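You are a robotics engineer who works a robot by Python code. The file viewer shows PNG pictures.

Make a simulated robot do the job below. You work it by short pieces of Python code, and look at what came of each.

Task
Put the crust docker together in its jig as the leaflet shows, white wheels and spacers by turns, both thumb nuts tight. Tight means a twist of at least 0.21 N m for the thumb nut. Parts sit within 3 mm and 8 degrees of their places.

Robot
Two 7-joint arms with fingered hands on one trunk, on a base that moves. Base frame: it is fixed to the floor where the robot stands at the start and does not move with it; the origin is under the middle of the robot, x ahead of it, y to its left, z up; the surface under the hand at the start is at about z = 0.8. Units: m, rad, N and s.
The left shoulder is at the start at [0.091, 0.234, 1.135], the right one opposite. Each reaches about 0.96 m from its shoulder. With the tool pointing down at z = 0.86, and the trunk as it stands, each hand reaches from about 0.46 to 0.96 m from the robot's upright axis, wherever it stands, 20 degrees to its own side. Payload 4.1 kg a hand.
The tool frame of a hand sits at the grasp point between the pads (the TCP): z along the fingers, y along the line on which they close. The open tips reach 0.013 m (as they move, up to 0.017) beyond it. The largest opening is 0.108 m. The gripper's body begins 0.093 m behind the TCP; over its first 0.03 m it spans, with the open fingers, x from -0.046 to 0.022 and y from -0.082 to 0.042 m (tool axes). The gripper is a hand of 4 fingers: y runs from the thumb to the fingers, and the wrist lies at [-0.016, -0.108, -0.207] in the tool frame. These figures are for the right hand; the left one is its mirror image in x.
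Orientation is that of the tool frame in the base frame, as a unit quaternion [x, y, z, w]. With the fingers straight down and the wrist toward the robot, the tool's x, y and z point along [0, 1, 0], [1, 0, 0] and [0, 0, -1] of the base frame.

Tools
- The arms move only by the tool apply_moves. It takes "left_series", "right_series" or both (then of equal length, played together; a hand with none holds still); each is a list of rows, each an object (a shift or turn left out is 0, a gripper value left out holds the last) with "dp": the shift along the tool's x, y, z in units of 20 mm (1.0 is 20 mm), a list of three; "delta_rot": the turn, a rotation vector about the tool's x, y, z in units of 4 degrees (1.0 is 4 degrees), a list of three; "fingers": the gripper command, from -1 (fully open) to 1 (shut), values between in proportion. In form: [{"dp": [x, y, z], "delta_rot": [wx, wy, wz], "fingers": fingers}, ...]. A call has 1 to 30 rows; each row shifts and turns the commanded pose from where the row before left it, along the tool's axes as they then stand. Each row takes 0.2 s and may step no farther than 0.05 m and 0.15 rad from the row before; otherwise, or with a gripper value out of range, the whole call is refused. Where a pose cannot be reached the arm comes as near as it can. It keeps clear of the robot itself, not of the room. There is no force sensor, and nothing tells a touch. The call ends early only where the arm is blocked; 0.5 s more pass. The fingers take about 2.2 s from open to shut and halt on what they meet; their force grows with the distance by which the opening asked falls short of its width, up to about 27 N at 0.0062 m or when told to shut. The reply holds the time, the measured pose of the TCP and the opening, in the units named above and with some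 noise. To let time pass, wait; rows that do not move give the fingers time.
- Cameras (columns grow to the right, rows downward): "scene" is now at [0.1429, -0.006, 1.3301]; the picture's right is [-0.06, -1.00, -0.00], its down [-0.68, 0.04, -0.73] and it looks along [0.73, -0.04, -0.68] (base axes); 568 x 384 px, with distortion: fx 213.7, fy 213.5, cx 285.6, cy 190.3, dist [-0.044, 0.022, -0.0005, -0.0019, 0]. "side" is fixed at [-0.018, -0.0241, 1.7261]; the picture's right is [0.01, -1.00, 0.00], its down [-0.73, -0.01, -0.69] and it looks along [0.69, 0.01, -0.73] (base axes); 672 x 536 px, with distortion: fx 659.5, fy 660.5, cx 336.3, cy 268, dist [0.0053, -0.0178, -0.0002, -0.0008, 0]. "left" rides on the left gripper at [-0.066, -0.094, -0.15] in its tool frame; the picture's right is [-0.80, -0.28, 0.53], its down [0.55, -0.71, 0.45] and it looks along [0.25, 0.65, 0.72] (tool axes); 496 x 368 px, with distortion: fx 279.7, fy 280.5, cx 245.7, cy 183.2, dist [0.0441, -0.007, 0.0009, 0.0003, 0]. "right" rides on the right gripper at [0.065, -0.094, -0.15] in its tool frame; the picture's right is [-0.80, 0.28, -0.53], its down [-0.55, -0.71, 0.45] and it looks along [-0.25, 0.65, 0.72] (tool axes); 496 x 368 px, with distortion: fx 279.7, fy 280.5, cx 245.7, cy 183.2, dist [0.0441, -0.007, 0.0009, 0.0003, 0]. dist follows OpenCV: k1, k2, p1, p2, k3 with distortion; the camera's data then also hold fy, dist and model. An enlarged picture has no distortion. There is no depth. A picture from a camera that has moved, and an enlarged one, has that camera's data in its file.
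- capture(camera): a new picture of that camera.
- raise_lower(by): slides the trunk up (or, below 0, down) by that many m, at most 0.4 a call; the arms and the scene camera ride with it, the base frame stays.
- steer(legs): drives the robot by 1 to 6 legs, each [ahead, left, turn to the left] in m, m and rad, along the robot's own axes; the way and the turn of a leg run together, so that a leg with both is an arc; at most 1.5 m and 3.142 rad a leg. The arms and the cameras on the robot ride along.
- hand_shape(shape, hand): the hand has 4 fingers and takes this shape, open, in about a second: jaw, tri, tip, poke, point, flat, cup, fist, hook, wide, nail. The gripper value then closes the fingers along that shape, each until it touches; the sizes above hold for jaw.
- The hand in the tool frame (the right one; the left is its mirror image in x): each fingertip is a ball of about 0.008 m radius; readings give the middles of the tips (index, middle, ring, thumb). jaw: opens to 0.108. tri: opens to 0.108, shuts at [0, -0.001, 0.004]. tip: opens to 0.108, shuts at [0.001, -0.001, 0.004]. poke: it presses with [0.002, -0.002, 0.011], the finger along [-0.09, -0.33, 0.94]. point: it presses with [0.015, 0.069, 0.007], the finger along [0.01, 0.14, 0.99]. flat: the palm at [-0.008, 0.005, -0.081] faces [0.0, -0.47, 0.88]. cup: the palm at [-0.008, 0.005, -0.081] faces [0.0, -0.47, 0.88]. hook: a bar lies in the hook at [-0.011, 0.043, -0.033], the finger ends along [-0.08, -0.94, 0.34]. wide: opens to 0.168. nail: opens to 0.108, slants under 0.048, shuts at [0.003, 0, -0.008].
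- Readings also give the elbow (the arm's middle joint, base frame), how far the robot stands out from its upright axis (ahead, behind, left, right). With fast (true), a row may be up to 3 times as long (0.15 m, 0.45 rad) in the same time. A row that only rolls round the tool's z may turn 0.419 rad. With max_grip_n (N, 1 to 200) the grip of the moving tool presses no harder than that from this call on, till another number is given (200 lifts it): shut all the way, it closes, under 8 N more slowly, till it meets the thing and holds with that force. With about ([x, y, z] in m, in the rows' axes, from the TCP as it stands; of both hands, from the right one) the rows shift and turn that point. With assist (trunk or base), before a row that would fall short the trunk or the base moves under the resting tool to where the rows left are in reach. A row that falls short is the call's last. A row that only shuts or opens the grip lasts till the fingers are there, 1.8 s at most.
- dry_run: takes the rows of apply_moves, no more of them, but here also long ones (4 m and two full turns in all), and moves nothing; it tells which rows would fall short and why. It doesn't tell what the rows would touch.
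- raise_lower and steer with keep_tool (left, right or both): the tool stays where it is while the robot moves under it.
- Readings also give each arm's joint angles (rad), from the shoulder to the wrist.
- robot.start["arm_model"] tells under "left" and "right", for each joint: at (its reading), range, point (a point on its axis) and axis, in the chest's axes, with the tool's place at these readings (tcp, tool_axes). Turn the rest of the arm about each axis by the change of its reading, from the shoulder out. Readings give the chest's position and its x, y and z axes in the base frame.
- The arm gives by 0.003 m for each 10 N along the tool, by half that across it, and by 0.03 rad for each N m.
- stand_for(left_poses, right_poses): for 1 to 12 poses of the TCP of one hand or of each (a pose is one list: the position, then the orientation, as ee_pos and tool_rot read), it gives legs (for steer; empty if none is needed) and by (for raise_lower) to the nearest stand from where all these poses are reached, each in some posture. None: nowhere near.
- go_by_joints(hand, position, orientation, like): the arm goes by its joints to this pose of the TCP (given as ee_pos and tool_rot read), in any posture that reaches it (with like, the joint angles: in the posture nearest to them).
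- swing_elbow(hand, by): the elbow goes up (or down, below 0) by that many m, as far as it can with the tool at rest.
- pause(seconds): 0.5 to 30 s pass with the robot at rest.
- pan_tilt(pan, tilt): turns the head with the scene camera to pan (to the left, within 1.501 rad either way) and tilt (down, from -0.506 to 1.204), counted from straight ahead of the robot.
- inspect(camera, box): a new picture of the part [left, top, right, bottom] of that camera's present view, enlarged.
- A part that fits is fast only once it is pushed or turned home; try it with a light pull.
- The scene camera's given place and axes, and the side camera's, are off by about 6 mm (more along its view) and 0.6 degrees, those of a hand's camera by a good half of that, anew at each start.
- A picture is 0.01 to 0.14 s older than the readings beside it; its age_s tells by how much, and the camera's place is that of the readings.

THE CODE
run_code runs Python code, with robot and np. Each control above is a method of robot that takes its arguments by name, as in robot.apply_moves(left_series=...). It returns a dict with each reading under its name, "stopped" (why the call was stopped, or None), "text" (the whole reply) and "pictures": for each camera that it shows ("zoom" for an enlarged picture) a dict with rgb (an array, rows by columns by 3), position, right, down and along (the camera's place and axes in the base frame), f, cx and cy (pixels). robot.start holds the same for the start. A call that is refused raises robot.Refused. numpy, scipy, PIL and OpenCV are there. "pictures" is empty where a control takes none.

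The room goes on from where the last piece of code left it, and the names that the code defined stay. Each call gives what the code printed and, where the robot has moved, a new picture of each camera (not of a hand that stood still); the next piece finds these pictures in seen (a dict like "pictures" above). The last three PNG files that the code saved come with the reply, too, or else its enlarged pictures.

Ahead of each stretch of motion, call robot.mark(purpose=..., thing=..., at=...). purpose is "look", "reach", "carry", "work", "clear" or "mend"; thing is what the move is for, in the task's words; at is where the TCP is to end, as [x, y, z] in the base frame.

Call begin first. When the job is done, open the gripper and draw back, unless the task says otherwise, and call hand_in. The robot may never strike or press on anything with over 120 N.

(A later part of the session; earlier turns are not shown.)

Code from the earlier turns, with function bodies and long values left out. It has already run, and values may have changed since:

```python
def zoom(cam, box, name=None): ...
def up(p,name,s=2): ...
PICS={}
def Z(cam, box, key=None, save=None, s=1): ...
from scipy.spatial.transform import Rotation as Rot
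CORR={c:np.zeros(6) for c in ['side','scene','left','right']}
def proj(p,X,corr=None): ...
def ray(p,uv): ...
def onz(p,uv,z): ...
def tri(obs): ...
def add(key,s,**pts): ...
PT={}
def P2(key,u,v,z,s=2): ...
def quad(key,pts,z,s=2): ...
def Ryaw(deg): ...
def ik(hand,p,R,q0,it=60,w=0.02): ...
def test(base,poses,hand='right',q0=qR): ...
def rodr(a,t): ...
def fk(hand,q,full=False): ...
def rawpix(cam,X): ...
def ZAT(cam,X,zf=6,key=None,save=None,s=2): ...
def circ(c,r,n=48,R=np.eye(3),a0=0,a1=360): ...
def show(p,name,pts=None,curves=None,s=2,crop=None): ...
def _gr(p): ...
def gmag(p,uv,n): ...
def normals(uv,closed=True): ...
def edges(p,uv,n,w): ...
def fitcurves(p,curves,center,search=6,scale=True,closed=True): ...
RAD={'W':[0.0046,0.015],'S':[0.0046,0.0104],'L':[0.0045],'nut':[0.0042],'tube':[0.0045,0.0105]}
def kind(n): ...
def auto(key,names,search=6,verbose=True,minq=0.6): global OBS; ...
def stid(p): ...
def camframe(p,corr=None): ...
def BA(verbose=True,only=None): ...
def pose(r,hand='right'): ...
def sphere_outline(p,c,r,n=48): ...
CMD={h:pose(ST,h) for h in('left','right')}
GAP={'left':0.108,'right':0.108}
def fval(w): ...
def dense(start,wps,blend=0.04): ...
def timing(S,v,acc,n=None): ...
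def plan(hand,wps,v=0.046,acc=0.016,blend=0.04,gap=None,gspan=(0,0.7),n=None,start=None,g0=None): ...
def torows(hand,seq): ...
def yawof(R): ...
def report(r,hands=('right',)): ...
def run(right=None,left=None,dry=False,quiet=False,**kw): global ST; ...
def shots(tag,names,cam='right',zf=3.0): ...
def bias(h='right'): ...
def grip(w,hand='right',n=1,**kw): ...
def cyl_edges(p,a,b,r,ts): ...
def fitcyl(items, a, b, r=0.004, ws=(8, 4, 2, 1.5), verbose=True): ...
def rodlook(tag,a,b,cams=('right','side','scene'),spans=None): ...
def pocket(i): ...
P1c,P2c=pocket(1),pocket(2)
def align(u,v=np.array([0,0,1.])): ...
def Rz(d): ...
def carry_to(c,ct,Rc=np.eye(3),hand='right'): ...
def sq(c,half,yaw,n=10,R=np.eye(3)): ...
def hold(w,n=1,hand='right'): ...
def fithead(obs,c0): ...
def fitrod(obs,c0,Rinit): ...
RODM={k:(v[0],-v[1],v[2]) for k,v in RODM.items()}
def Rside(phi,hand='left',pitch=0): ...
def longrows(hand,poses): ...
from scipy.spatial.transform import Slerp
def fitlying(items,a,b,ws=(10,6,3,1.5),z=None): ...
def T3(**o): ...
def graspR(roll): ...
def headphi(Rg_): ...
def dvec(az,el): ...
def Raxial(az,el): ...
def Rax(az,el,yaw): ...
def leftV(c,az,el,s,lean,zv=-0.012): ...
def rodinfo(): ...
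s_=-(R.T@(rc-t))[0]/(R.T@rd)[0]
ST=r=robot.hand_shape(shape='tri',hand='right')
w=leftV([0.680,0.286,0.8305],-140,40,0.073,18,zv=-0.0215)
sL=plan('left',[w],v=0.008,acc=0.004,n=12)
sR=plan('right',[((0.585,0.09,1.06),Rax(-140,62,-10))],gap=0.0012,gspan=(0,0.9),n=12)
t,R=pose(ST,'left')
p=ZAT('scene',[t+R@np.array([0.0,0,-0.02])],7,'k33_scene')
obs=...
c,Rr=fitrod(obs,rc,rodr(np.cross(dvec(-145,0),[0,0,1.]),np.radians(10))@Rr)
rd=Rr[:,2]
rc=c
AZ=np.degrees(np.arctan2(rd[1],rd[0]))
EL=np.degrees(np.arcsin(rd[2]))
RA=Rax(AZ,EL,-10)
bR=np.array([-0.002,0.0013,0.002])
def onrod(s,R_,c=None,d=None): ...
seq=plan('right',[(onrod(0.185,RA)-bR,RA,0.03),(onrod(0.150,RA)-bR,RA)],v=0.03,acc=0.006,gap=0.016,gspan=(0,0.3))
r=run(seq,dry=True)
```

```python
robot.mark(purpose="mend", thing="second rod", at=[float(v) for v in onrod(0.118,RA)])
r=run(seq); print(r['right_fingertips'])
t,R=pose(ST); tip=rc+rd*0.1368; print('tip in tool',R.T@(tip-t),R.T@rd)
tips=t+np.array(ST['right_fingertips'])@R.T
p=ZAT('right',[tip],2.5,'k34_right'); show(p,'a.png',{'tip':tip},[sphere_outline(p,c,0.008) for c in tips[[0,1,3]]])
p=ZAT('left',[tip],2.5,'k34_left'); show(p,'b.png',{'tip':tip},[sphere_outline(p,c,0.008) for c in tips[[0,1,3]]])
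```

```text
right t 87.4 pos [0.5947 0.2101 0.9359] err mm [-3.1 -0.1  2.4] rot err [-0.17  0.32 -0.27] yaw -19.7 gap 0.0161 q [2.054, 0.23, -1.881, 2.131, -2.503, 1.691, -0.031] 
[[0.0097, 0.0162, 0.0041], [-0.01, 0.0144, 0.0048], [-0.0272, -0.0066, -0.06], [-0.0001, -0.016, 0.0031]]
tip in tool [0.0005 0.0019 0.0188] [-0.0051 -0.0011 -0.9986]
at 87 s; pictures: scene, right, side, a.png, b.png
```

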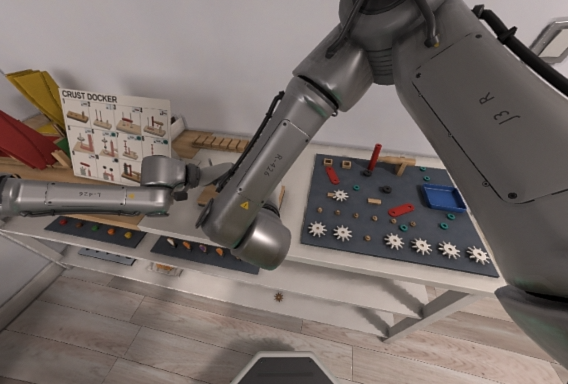

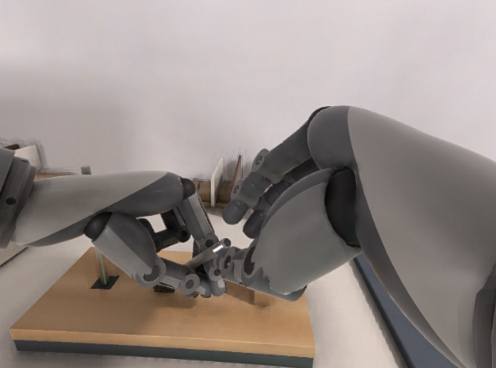

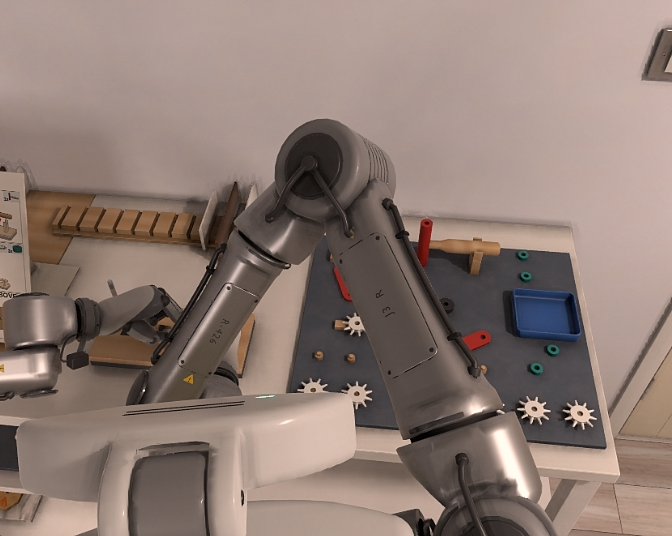

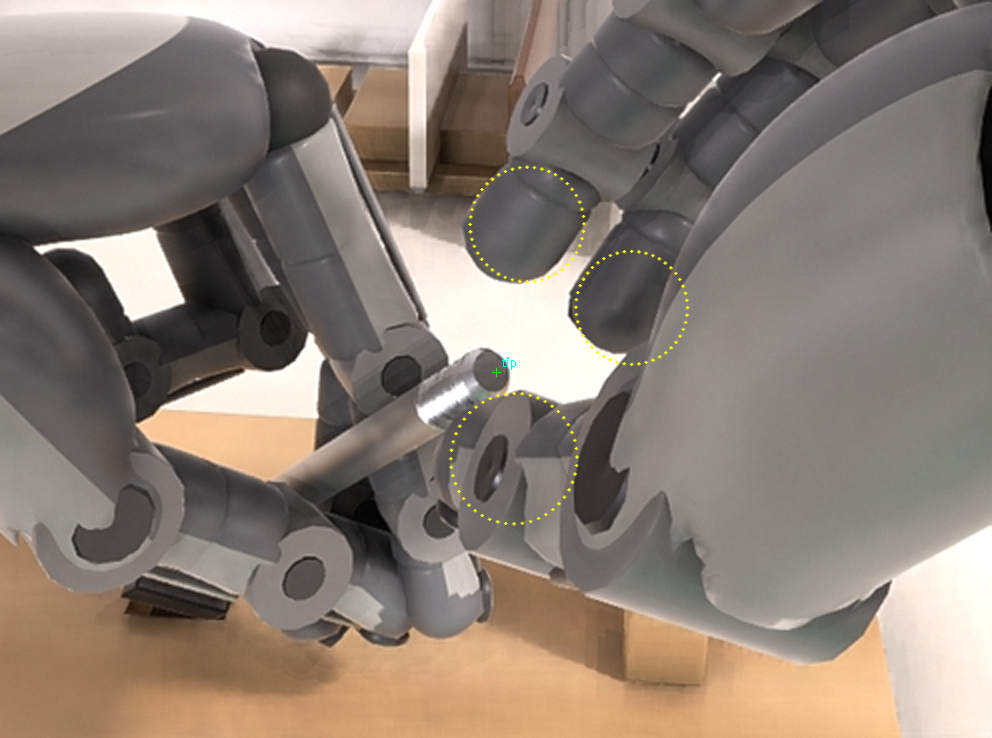

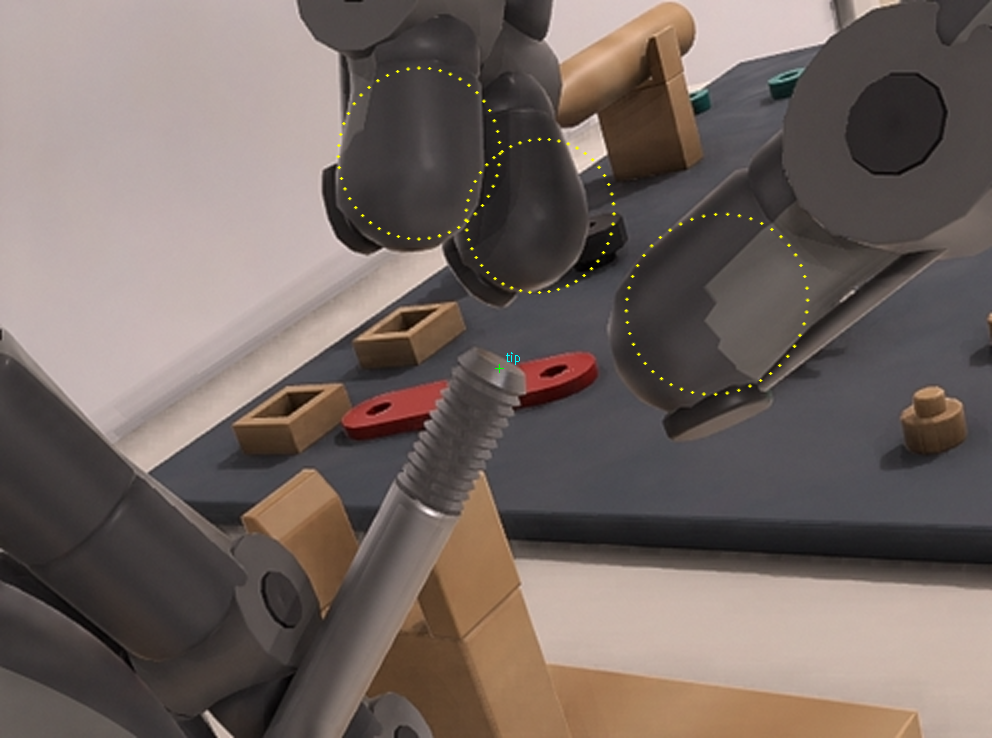

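```python
pip=T3(k34_left=(283,597),k34_right=(401,377)); tp=T3(k34_left=(494,364),k34_right=(491,370)); print('pip',R.T@(pip-t),'tip',R.T@(tp-t))
tl,Rl_=pose(ST,'left'); print('left -x in right tool',R.T@(-Rl_[:,0]))
adv=0.030
for i in(0,1,3): print(np.linalg.norm(tips[i]+R[:,2]*adv-pip))
```

```text
pip [0.0031 0.0118 0.0535] tip [0.0015 0.0018 0.0186]
left -x in right tool [-0.3416 -0.3113 -0.8868]
0.021011461147711217
0.022993569613211893
0.03466304507300319
at 87 s; pictures: none, as the robot has not moved
```

```python
p0,R0_=CMD['right']
r=run(plan('right',[(p0+R0_@np.array([0.0015,0.0003,0.012]),R0_,0.005),(p0+R0_@np.array([0.0015,0.0003,0.031]),R0_)],v=0.012,acc=0.005))
t,R=pose(ST); print('tip in tool',R.T@(tp-t))
r=grip(0.0,n=3,max_grip_n=4)
t,R=pose(ST)
p=ZAT('right',[t],3,'k35_right'); show(p,'a.png',{'tip':tp})
p=ZAT('left',[t],2.5,'k35_left'); show(p,'b.png',{'tip':tp})
```

```text
right t 89.1 pos [0.6112 0.2267 0.9127] err mm [-3.3  0.1 -0.4] rot err [-0.29  0.21 -0.16] yaw -19.5 gap 0.0161 q [2.014, 0.195, -1.908, 2.042, -2.539, 1.651, -0.052] 
tip in tool [ 0.0012  0.0029 -0.0144]
right t 90.8 pos [0.6111 0.2267 0.9126] err mm [-3.4  0.1 -0.5] rot err [-0.29  0.21 -0.16] yaw -19.5 gap 0.0003 q [2.014, 0.195, -1.908, 2.042, -2.539, 1.651, -0.052] 
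[[0.0104, 0.0058, 0.0036], [-0.0094, 0.0051, 0.0043], [-0.0267, -0.0056, -0.0662], [0.001, -0.0083, 0.0032]]
at 91 s; pictures: scene, right, side, a.png, b.png
```

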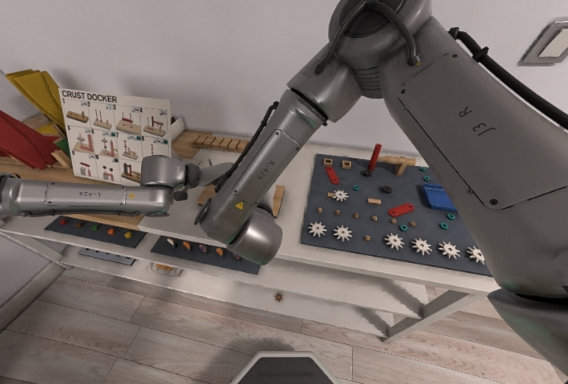

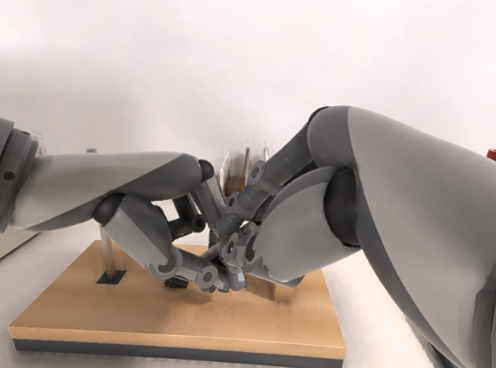

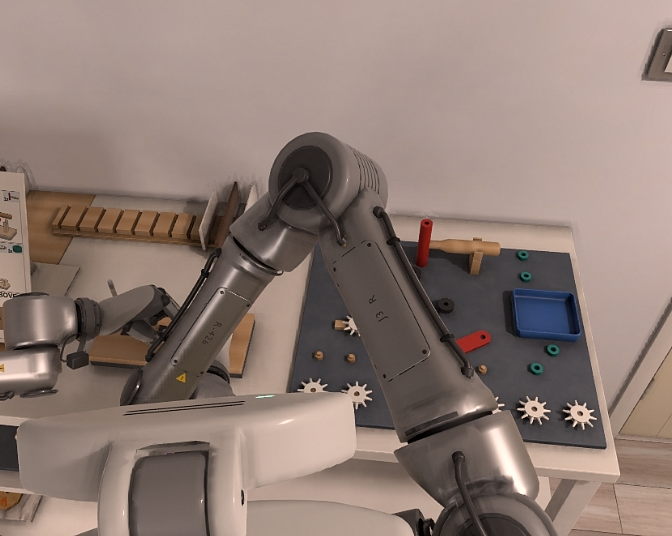

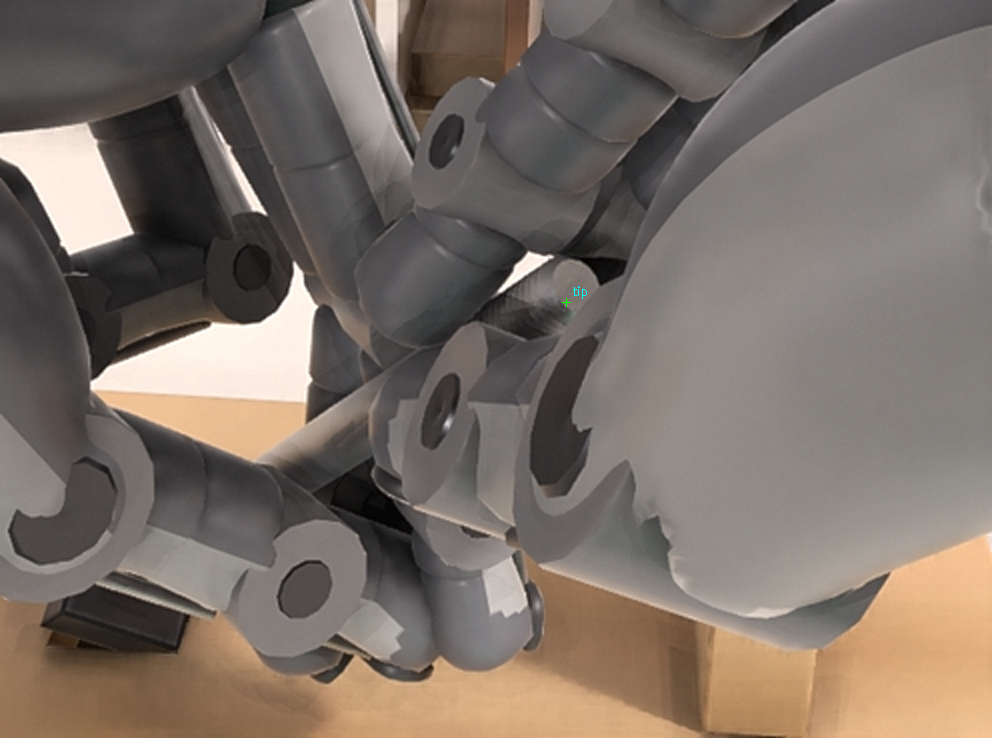

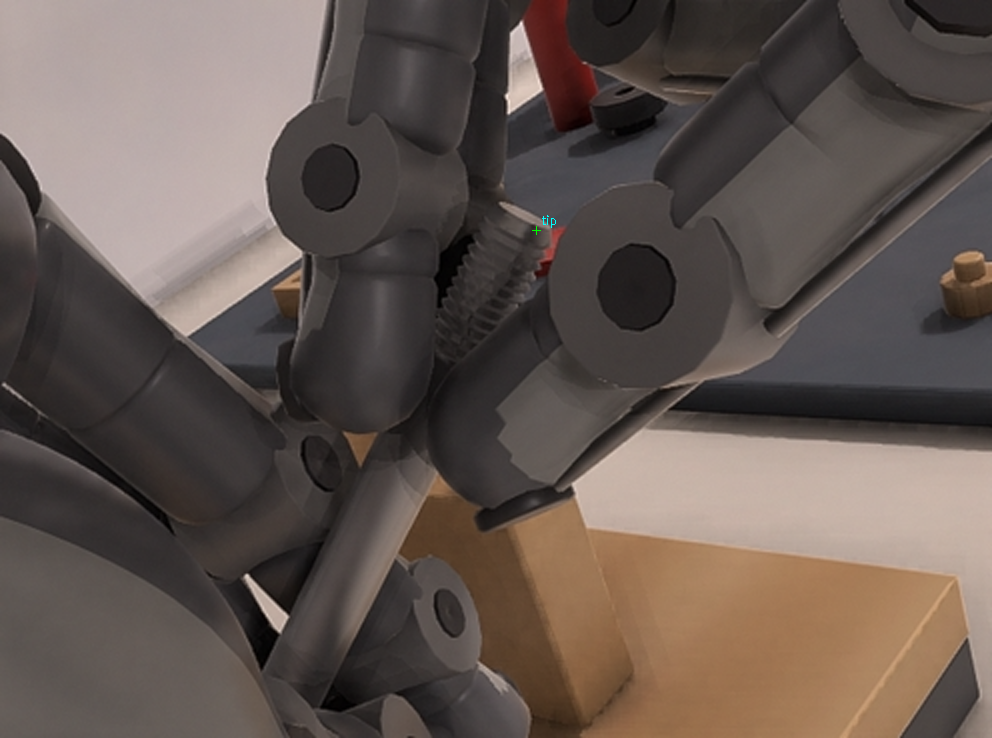

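```python
robot.mark(purpose="clear", thing="second rod", at=[0.54,0.52,1.0])
p0,R=CMD['left']
seq=hold(0.03,1,'left')+plan('left',[(p0-R[:,2]*0.075+R[:,0]*0.004,R,0.02),((0.575,0.37,1.0),Slerp([0,1],Rot.from_matrix([R,Ryaw(-32)]))(0.6).as_matrix(),0.05),((0.54,0.52,1.0),-32)],v=0.035,acc=0.007,g0=0.03)
r=run(left=seq,dry=True); assert 'every row' in r['text']
r=run(left=seq); report(r); print(r['right_fingertips'])
t,R=pose(ST)
p=ZAT('right',[t,rc],2.5,'k36_right'); show(p,'a.png')
p=ZAT('left',[t,rc],2.5,'k36_left'); show(p,'b.png',{n:PT[n] for n in PT if n[0] in 'Pjf'})
```

```text
17 rows: every row is in reach
left fingertips at the last pose, as now bent (base frame): [[0.538, 0.507, 0.996], [0.538, 0.532, 1.0], [0.55, 0.545, 1.07], [0.538, 0.517, 1.0]]
left t 96.3 pos [0.5377 0.5199 1.0012] err mm [-2.3 -0.1  1.2] rot err [-0.2  -0.11  0.31] yaw -31.7 gap 0.0266 q [2.098, 1.864, -2.258, 1.874, -0.96, 0.759, 2.531] 
right t 96.3 pos [0.6109 0.227  0.9128] err mm [-3.6  0.4 -0.3] rot err [-0.28  0.36 -0.12] yaw -19.5 gap 0.0003 q [2.019, 0.201, -1.904, 2.046, -2.536, 1.648, -0.056] 
[[0.0093, 0.0064, 0.0046], [-0.0094, 0.0051, 0.0043], [-0.0267, -0.0056, -0.0662], [0.001, -0.0083, 0.0032]]
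at 96 s; pictures: scene, left, side, a.png, b.png
```

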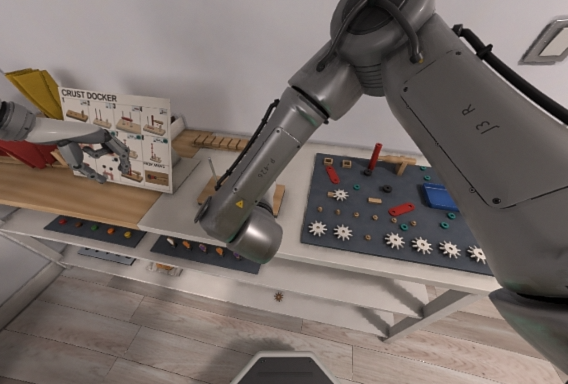

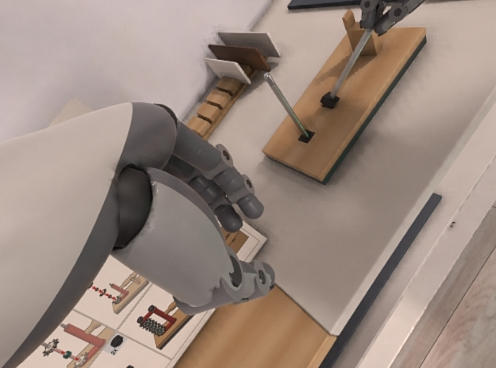

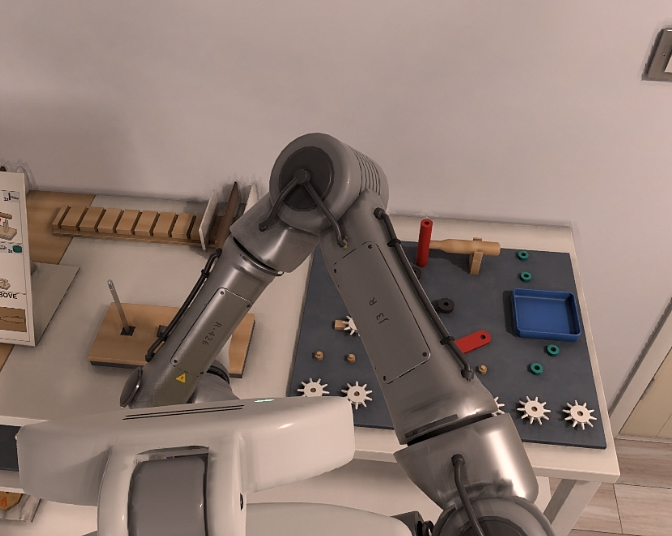

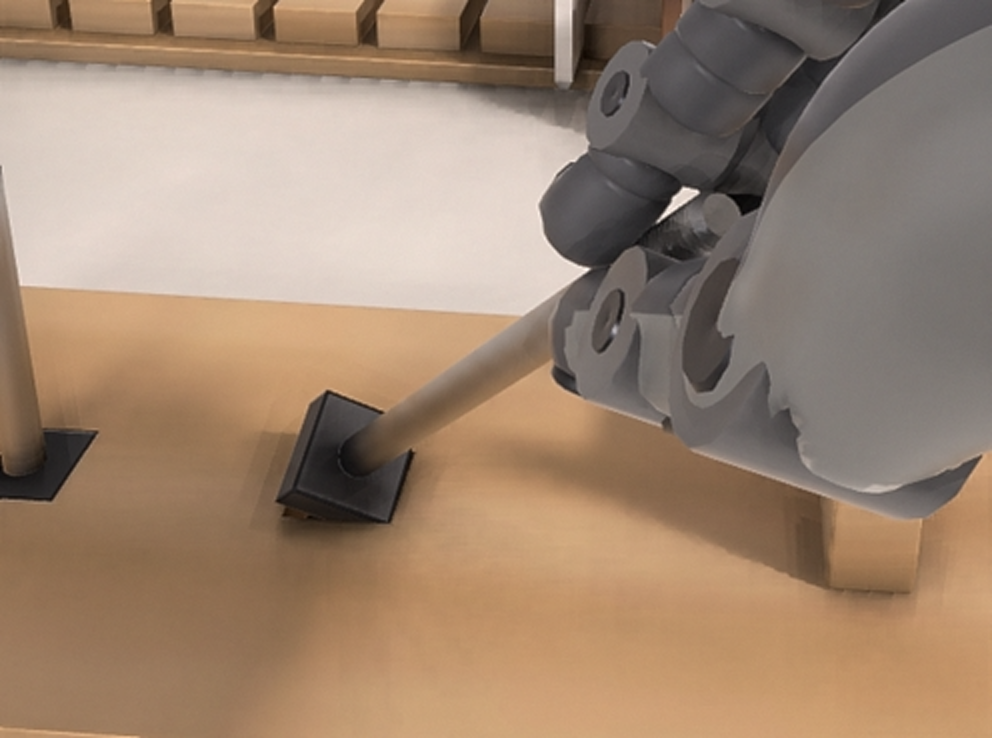

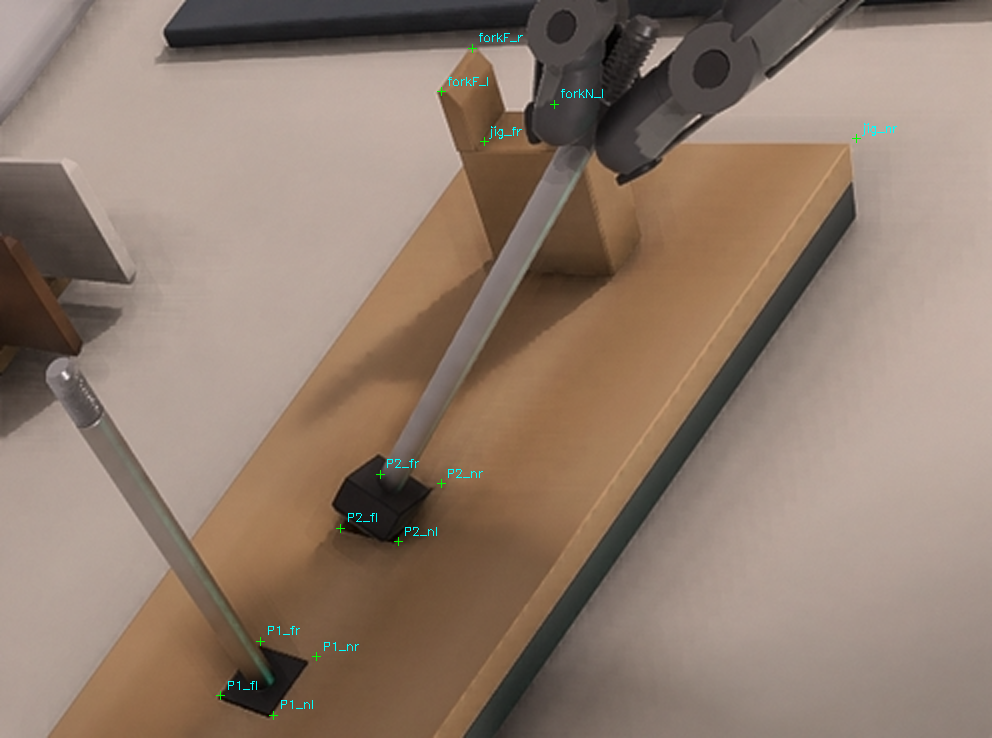

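```python
import inspect as _i
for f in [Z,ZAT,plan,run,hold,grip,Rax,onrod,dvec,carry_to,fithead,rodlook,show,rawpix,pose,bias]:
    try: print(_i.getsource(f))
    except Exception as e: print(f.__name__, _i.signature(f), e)
print(CMD, GAP)
```

```text
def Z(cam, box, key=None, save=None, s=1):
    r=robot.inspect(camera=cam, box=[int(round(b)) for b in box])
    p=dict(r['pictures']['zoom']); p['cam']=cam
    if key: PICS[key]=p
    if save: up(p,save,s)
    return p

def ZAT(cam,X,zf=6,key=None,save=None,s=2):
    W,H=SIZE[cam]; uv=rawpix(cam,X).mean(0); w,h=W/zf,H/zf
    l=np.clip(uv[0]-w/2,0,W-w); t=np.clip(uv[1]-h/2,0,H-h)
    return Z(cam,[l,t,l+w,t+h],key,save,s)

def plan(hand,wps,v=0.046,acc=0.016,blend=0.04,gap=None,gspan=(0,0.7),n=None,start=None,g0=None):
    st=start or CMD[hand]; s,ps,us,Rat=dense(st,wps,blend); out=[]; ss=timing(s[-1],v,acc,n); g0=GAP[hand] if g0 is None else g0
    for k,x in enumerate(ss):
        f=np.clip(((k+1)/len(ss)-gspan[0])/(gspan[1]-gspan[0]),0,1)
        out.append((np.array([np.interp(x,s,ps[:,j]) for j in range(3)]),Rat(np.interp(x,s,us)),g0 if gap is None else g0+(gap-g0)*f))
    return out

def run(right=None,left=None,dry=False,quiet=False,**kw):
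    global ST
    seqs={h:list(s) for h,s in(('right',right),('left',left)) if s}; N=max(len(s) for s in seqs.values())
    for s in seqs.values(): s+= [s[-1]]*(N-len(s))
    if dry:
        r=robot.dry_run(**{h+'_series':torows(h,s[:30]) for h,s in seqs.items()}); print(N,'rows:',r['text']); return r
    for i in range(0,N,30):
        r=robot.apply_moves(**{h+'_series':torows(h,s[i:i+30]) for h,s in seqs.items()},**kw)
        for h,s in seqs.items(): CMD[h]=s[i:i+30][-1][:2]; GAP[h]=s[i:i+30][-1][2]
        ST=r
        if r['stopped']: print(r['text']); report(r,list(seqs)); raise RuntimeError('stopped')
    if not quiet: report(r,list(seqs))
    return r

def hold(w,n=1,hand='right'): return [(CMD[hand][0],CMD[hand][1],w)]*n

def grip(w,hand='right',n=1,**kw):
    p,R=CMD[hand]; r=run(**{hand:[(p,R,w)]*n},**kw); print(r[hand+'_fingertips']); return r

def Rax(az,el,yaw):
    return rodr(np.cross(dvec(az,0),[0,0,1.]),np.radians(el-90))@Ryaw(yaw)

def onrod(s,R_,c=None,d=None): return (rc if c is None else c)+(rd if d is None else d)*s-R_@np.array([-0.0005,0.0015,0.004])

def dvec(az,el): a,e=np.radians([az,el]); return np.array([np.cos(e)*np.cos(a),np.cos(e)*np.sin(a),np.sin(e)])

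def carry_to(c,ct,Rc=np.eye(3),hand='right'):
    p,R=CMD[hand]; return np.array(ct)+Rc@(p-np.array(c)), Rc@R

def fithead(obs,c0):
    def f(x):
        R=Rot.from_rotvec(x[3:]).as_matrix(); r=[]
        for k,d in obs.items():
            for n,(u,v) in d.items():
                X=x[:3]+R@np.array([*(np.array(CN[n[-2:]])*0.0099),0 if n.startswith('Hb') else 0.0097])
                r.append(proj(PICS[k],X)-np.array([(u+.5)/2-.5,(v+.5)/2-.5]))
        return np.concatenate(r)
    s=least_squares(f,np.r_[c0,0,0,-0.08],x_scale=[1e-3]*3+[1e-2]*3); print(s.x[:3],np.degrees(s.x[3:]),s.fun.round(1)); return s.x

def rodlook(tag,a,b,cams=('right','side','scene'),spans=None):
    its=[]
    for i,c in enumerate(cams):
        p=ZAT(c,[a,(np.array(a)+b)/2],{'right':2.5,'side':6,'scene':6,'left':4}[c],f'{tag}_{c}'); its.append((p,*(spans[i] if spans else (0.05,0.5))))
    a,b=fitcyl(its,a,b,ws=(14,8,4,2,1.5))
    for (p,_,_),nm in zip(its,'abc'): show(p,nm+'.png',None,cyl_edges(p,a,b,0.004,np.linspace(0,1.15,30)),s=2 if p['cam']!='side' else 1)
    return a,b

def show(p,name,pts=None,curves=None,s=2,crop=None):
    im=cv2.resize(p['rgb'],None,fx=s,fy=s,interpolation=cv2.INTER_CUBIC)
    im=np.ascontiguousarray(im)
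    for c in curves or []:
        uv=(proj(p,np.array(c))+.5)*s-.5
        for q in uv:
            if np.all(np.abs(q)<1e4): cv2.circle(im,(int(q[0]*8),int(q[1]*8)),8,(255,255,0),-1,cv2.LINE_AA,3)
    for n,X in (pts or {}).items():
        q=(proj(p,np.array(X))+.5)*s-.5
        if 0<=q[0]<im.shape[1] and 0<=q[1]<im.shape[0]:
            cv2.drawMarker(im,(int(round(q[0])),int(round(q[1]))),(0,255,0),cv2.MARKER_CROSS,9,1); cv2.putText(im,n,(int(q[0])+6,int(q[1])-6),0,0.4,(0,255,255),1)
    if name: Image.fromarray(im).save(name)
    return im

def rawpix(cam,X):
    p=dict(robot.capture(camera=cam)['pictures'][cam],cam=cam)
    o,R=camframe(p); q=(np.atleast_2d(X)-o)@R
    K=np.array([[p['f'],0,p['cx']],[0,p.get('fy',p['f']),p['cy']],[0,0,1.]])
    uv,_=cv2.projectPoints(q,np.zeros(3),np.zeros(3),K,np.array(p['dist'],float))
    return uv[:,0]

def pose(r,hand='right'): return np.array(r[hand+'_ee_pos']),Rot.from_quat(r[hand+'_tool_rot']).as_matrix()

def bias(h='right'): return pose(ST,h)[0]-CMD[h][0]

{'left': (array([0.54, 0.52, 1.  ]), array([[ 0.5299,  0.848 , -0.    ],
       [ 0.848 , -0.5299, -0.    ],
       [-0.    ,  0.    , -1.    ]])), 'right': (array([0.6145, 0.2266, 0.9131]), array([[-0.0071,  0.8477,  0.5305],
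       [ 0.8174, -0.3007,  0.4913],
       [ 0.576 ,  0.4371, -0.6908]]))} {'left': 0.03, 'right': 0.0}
at 96 s; pictures: none, as the robot has not moved
```

```python
print(rc,rd,PT['P2c'],PT['P1c'])
p=ZAT('left',[PT['P2c']],5,'l0'); show(p,'a.png',{'P2':PT['P2c'],'rc':rc})
p=ZAT('side',[np.array(PT['P2c'])+[-0.02,-0.02,0.04]],4,'s0'); show(p,'b.png',{'P2':PT['P2c'],'rc':rc},s=1)
p=Z('right',[0,0,496,368],'r0'); show(p,'c.png',{'P2':PT['P2c'],'rc':rc})
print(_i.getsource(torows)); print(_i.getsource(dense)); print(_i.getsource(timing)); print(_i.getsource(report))
```

```text
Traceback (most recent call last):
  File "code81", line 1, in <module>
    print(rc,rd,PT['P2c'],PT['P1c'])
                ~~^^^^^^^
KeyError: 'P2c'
at 96 s; pictures: none, as the robot has not moved
```

```python
print(rc,rd,P2c,P1c); print({k:np.round(v,4) for k,v in PT.items()})
p=ZAT('left',[P2c],5,'l0'); show(p,'a.png',{'P2':P2c,'rc':rc})
p=ZAT('side',[np.array(P2c)+[-0.02,-0.02,0.04]],4,'s0'); show(p,'b.png',{'P2':P2c,'rc':rc},s=1)
p=Z('right',[0,0,496,368],'r0'); show(p,'c.png',{'P2':P2c,'rc':rc})
```

```text
[0.6786 0.2862 0.8295] [-0.529  -0.49    0.6908] [0.6752 0.2831 0.826 ] [0.6808 0.3477 0.826 ]
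{'rodA': array([ 0.88  , -0.014 ,  0.9497]), 'rodB': array([ 0.8735, -0.0836,  0.9498]), 'hA_nl': array([0.8657, 0.0026, 0.8217]), 'hA_nr': array([ 0.8631, -0.0282,  0.8217]), 'hA_fr': array([ 0.8945, -0.0307,  0.8217]), 'hB_nl': array([ 0.8592, -0.067 ,  0.8217]), 'hB_fl': array([ 0.8908, -0.0697,  0.8217]), 'hB_fr': array([ 0.8884, -0.1004,  0.8217]), 'hB_nr': array([ 0.8563, -0.0974,  0.8218]), 'L1f': array([ 0.843 , -0.0186,  0.815 ]), 'L1n': array([ 0.7806, -0.0366,  0.8149]), 'tube': array([ 0.8661, -0.1732,  0.9155]), 'nut1': array([ 0.8291, -0.1547,  0.8249]), 'matfl': array([0.9436, 0.0302, 0.8086]), 'hA_fl': array([0.8968, 0.0001, 0.8218]), 'S1': array([ 0.7531, -0.1074,  0.8178]), 'nut2': array([ 0.7515, -0.2081,  0.825 ]), 'W7': array([ 0.7048, -0.0482,  0.8256]), 'L2l': array([ 0.6568, -0.2088,  0.8149]), 'L2r': array([ 0.6861, -0.2666,  0.815 ]), 'peg3': array([ 0.6329, -0.0925,  0.8208]), 'peg4': array([ 0.628 , -0.1472,  0.8208]), 'blk_nl': array([ 0.6889, -0.1367,  0.8223]), 'blk_fl': array([ 0.7047, -0.1381,  0.8183]), 'blk_fr': array([ 0.7005, -0.1776,  0.8203]), 'blk_nr': array([ 0.6831, -0.176 ,  0.8264]), 'peg5': array([ 0.6231, -0.202 ,  0.8208]), 'peg6': array([ 0.6185, -0.2567,  0.8208]), 'S2': array([ 0.6014, -0.2261,  0.8178]), 'W3': array([ 0.5491, -0.1856,  0.8256]), 'W4': array([ 0.5419, -0.2552,  0.8256]), 'peg1': array([0.6423, 0.0167, 0.8208]), 'jig_fr': array([0.722 , 0.1343, 0.826 ]), 'jig_nr': array([0.6027, 0.1433, 0.826 ]), 'P2_fl': array([0.6869, 0.2929, 0.826 ]), 'P2_fr': array([0.6848, 0.2718, 0.826 ]), 'P2_nr': array([0.6633, 0.2729, 0.826 ]), 'P2_nl': array([0.6657, 0.2947, 0.826 ]), 'P1_fl': array([0.6923, 0.3575, 0.8261]), 'P1_fr': array([0.6903, 0.3366, 0.8261]), 'P1_nr': array([0.6693, 0.3376, 0.8259]), 'P1_nl': array([0.6714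, 0.3592, 0.826 ]), 'jig_fl': array([0.7448, 0.3926, 0.8261]), 'jig_nl': array([0.6254, 0.4025, 0.826 ]), 'forkF_l': array([0.687 , 0.1902, 0.8907]), 'forkF_r': array([0.6855, 0.1744, 0.8911]), 'forkN_l': array([0.6519, 0.1945, 0.8869]), 'plate_nb': array([0.8568, 0.1777, 0.8142]), 'plate_nt': array([0.8605, 0.1793, 0.8642]), 'plate_ft': array([1.0348, 0.1628, 0.8674]), 'leaf_b': array([0.6592, 0.5086, 0.8076]), 'leaf_t': array([0.801 , 0.4853, 1.0724]), 'S3': array([ 0.6211, -0.3473,  0.8178]), 'S4': array([ 0.6595, -0.3824,  0.8178]), 'S5': array([ 0.8299, -0.367 ,  0.8178]), 'S6': array([ 0.8861, -0.3716,  0.8178]), 'W1': array([0.5662, 0.0229, 0.8256]), 'W2': array([ 0.5604, -0.0469,  0.8256]), 'W5': array([ 0.5376, -0.3256,  0.8256]), 'W6': array([ 0.5305, -0.3956,  0.8256]), 'f2_i': array([ 0.908 , -0.0163,  0.9832]), 'f2_m': array([ 0.9026, -0.0336,  0.9828]), 'H_fl': array([0.6873, 0.36  , 0.847 ]), 'H_nl': array([0.6675, 0.3609, 0.8475]), 'H_nr': array([0.6668, 0.3414, 0.8471]), 'Hb_nl': array([0.6673, 0.3614, 0.8378]), 'Hb_nr': array([0.6663, 0.3417, 0.8376])}
at 96 s; pictures: a.png, b.png, c.png
```

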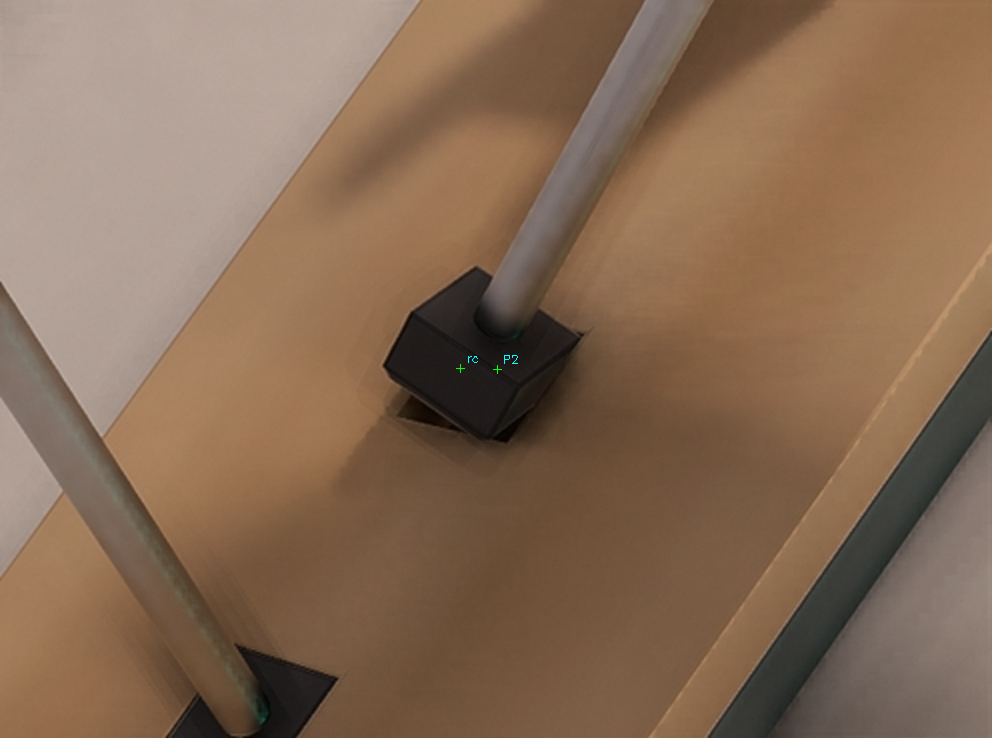

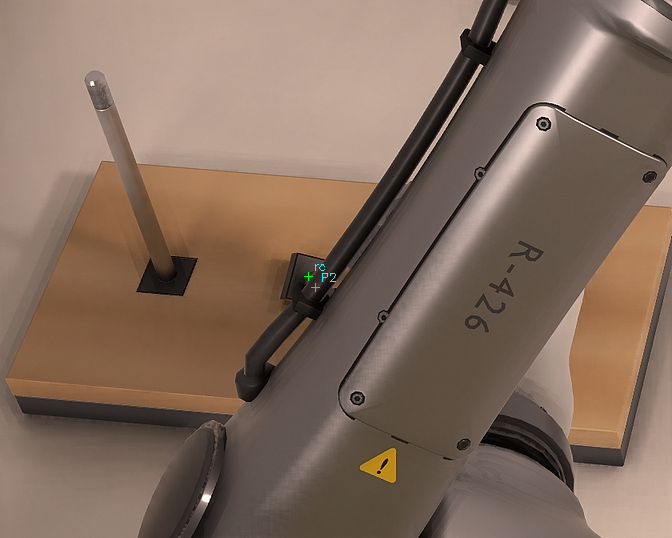

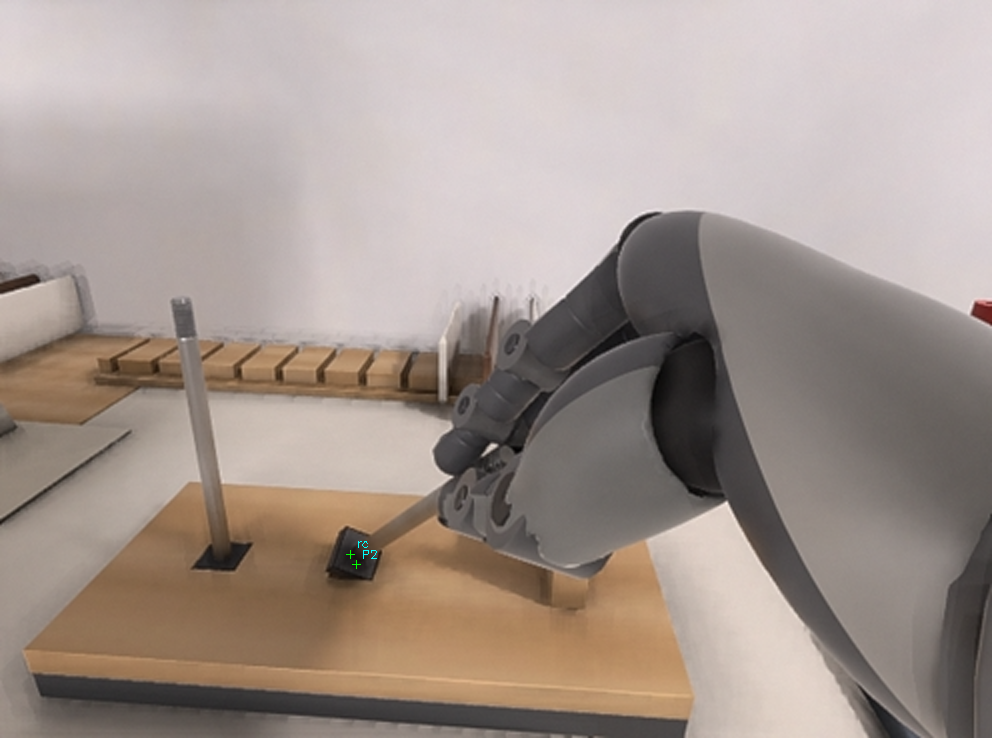

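```python
pm,Rm=pose(ST,'right')
print(pm, bias(), np.degrees(Rot.from_matrix(Rm@CMD['right'][1].T).as_rotvec()))
print('rc tool',Rm.T@(rc-pm),'rd tool',Rm.T@rd)
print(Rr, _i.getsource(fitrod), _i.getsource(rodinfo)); print(RODM)
Rf=Rax(-137.2,90,-10)@CMD['right'][1].T@Rr
print(Rf, np.degrees(np.arctan2(Rf[1,0],Rf[0,0])))
p=PICS['l0']
H=[rc+Rr@np.array([sx*.0099,sy*.0099,z]) for z in(0,.0097) for sx,sy in((1,1),(1,-1),(-1,-1),(-1,1))]
show(p,'a.png',{str(i):h for i,h in enumerate(H)})
```

```text
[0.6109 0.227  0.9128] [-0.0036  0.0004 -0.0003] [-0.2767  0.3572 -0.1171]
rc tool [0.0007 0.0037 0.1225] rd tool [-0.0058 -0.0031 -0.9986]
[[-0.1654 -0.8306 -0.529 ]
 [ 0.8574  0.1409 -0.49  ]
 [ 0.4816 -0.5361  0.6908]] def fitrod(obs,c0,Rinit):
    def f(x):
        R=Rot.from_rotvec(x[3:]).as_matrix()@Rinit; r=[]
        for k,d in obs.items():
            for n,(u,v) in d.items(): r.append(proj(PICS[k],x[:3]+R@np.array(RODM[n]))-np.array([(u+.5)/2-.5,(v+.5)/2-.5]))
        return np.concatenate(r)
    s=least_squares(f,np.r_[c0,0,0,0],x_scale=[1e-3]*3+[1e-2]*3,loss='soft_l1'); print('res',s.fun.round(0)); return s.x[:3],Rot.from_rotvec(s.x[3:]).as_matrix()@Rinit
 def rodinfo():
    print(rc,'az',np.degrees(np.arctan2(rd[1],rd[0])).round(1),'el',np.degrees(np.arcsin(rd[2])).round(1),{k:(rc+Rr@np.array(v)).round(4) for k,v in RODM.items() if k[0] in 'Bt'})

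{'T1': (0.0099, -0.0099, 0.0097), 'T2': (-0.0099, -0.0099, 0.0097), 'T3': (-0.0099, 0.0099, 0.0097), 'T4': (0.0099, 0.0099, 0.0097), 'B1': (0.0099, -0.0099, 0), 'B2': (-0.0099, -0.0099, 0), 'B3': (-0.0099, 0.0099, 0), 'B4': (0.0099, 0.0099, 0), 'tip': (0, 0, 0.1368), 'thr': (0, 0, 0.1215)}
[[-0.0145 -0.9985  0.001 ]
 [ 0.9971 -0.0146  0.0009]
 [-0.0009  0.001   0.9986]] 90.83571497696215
at 96 s; pictures: a.png
```

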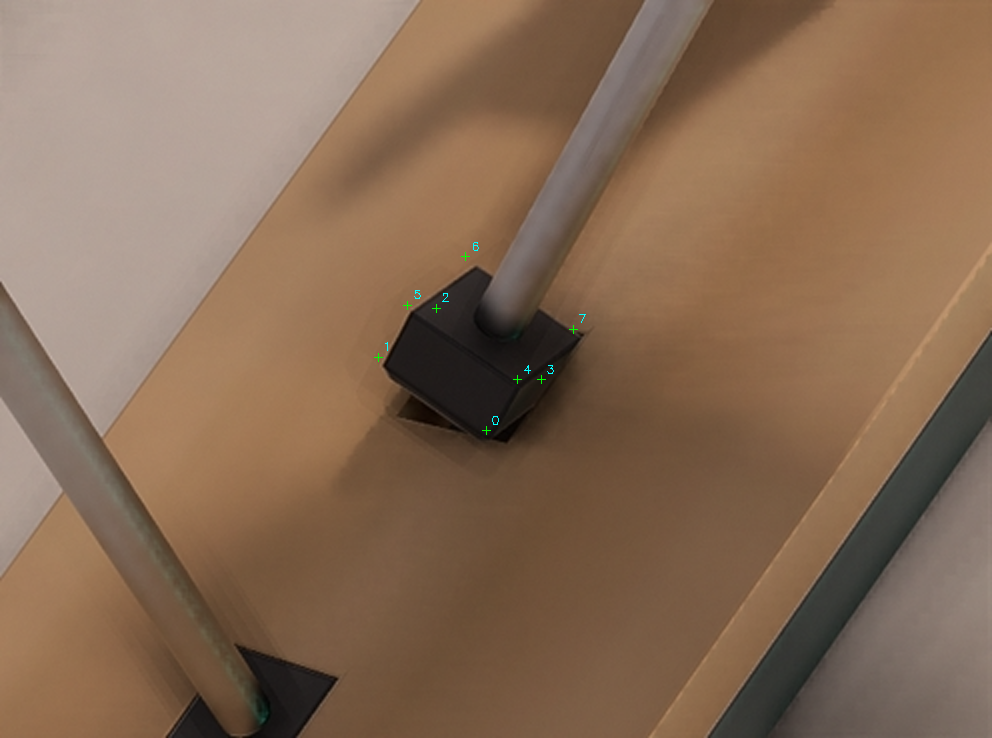

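```python
H=[rc+Rr@np.array([sx*.0099,sy*.0099,z]) for z in(0,.0097) for sx,sy in((1,1),(1,-1),(-1,-1),(-1,1))]
p=ZAT('right',[rc],6,'r1'); show(p,'a.png',{str(i):h for i,h in enumerate(H)}, curves=[sq(P2c,0.0105,-5)] if 0 else None)
p=ZAT('scene',[rc],6,'c1'); show(p,'b.png',{str(i):h for i,h in enumerate(H)})
p=ZAT('left',[rc],8,'l1'); show(p,'c.png',{k:PT[k] for k in('P2_fl','P2_fr','P2_nl','P2_nr')})
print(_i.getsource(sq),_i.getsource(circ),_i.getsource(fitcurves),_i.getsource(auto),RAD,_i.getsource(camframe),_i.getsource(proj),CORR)
```

```text
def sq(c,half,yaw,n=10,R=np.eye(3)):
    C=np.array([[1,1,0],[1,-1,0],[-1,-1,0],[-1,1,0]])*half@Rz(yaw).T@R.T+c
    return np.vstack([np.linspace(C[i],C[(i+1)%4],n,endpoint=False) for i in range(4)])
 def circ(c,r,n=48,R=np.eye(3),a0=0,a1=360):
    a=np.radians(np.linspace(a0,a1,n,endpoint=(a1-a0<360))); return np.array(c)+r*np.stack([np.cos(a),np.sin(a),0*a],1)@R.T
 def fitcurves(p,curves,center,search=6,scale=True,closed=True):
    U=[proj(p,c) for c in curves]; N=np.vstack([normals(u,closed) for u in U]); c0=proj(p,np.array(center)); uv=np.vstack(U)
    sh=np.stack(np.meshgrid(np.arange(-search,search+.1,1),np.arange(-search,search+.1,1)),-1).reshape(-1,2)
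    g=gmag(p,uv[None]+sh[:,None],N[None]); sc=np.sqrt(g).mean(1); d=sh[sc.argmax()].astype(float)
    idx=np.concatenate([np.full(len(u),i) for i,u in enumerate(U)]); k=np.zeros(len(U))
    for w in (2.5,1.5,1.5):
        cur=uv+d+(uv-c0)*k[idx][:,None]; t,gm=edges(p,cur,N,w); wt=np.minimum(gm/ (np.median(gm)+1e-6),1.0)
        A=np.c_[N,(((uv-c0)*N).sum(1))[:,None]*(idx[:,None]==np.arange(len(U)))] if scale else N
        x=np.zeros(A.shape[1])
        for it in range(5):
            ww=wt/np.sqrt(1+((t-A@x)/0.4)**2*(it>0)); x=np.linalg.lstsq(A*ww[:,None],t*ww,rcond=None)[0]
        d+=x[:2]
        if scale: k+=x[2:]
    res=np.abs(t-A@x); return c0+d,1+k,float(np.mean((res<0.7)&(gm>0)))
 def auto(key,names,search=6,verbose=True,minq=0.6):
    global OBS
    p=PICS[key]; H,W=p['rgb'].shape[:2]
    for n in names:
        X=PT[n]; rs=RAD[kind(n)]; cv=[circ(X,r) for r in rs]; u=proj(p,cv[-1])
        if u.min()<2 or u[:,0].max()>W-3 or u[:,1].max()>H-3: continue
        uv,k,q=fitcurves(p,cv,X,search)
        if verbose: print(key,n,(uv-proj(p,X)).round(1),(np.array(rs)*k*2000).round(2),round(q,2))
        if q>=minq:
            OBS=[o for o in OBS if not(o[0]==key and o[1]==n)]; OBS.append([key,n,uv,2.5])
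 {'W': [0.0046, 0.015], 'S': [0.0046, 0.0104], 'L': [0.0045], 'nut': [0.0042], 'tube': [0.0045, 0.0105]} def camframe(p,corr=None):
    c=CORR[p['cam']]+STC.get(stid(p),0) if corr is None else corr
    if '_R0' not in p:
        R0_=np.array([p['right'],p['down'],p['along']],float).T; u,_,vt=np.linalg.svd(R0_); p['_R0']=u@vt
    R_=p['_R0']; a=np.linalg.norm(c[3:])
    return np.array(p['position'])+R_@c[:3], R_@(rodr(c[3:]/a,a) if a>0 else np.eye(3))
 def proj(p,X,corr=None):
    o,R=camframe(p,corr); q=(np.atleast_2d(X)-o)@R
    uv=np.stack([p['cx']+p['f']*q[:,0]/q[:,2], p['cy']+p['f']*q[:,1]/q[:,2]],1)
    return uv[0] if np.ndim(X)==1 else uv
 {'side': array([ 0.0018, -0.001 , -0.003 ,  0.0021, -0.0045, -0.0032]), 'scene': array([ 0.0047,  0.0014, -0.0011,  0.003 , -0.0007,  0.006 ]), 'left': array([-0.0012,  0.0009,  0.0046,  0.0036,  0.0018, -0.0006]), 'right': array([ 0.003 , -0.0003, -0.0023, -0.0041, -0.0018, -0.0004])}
at 96 s; pictures: a.png, b.png, c.png
```

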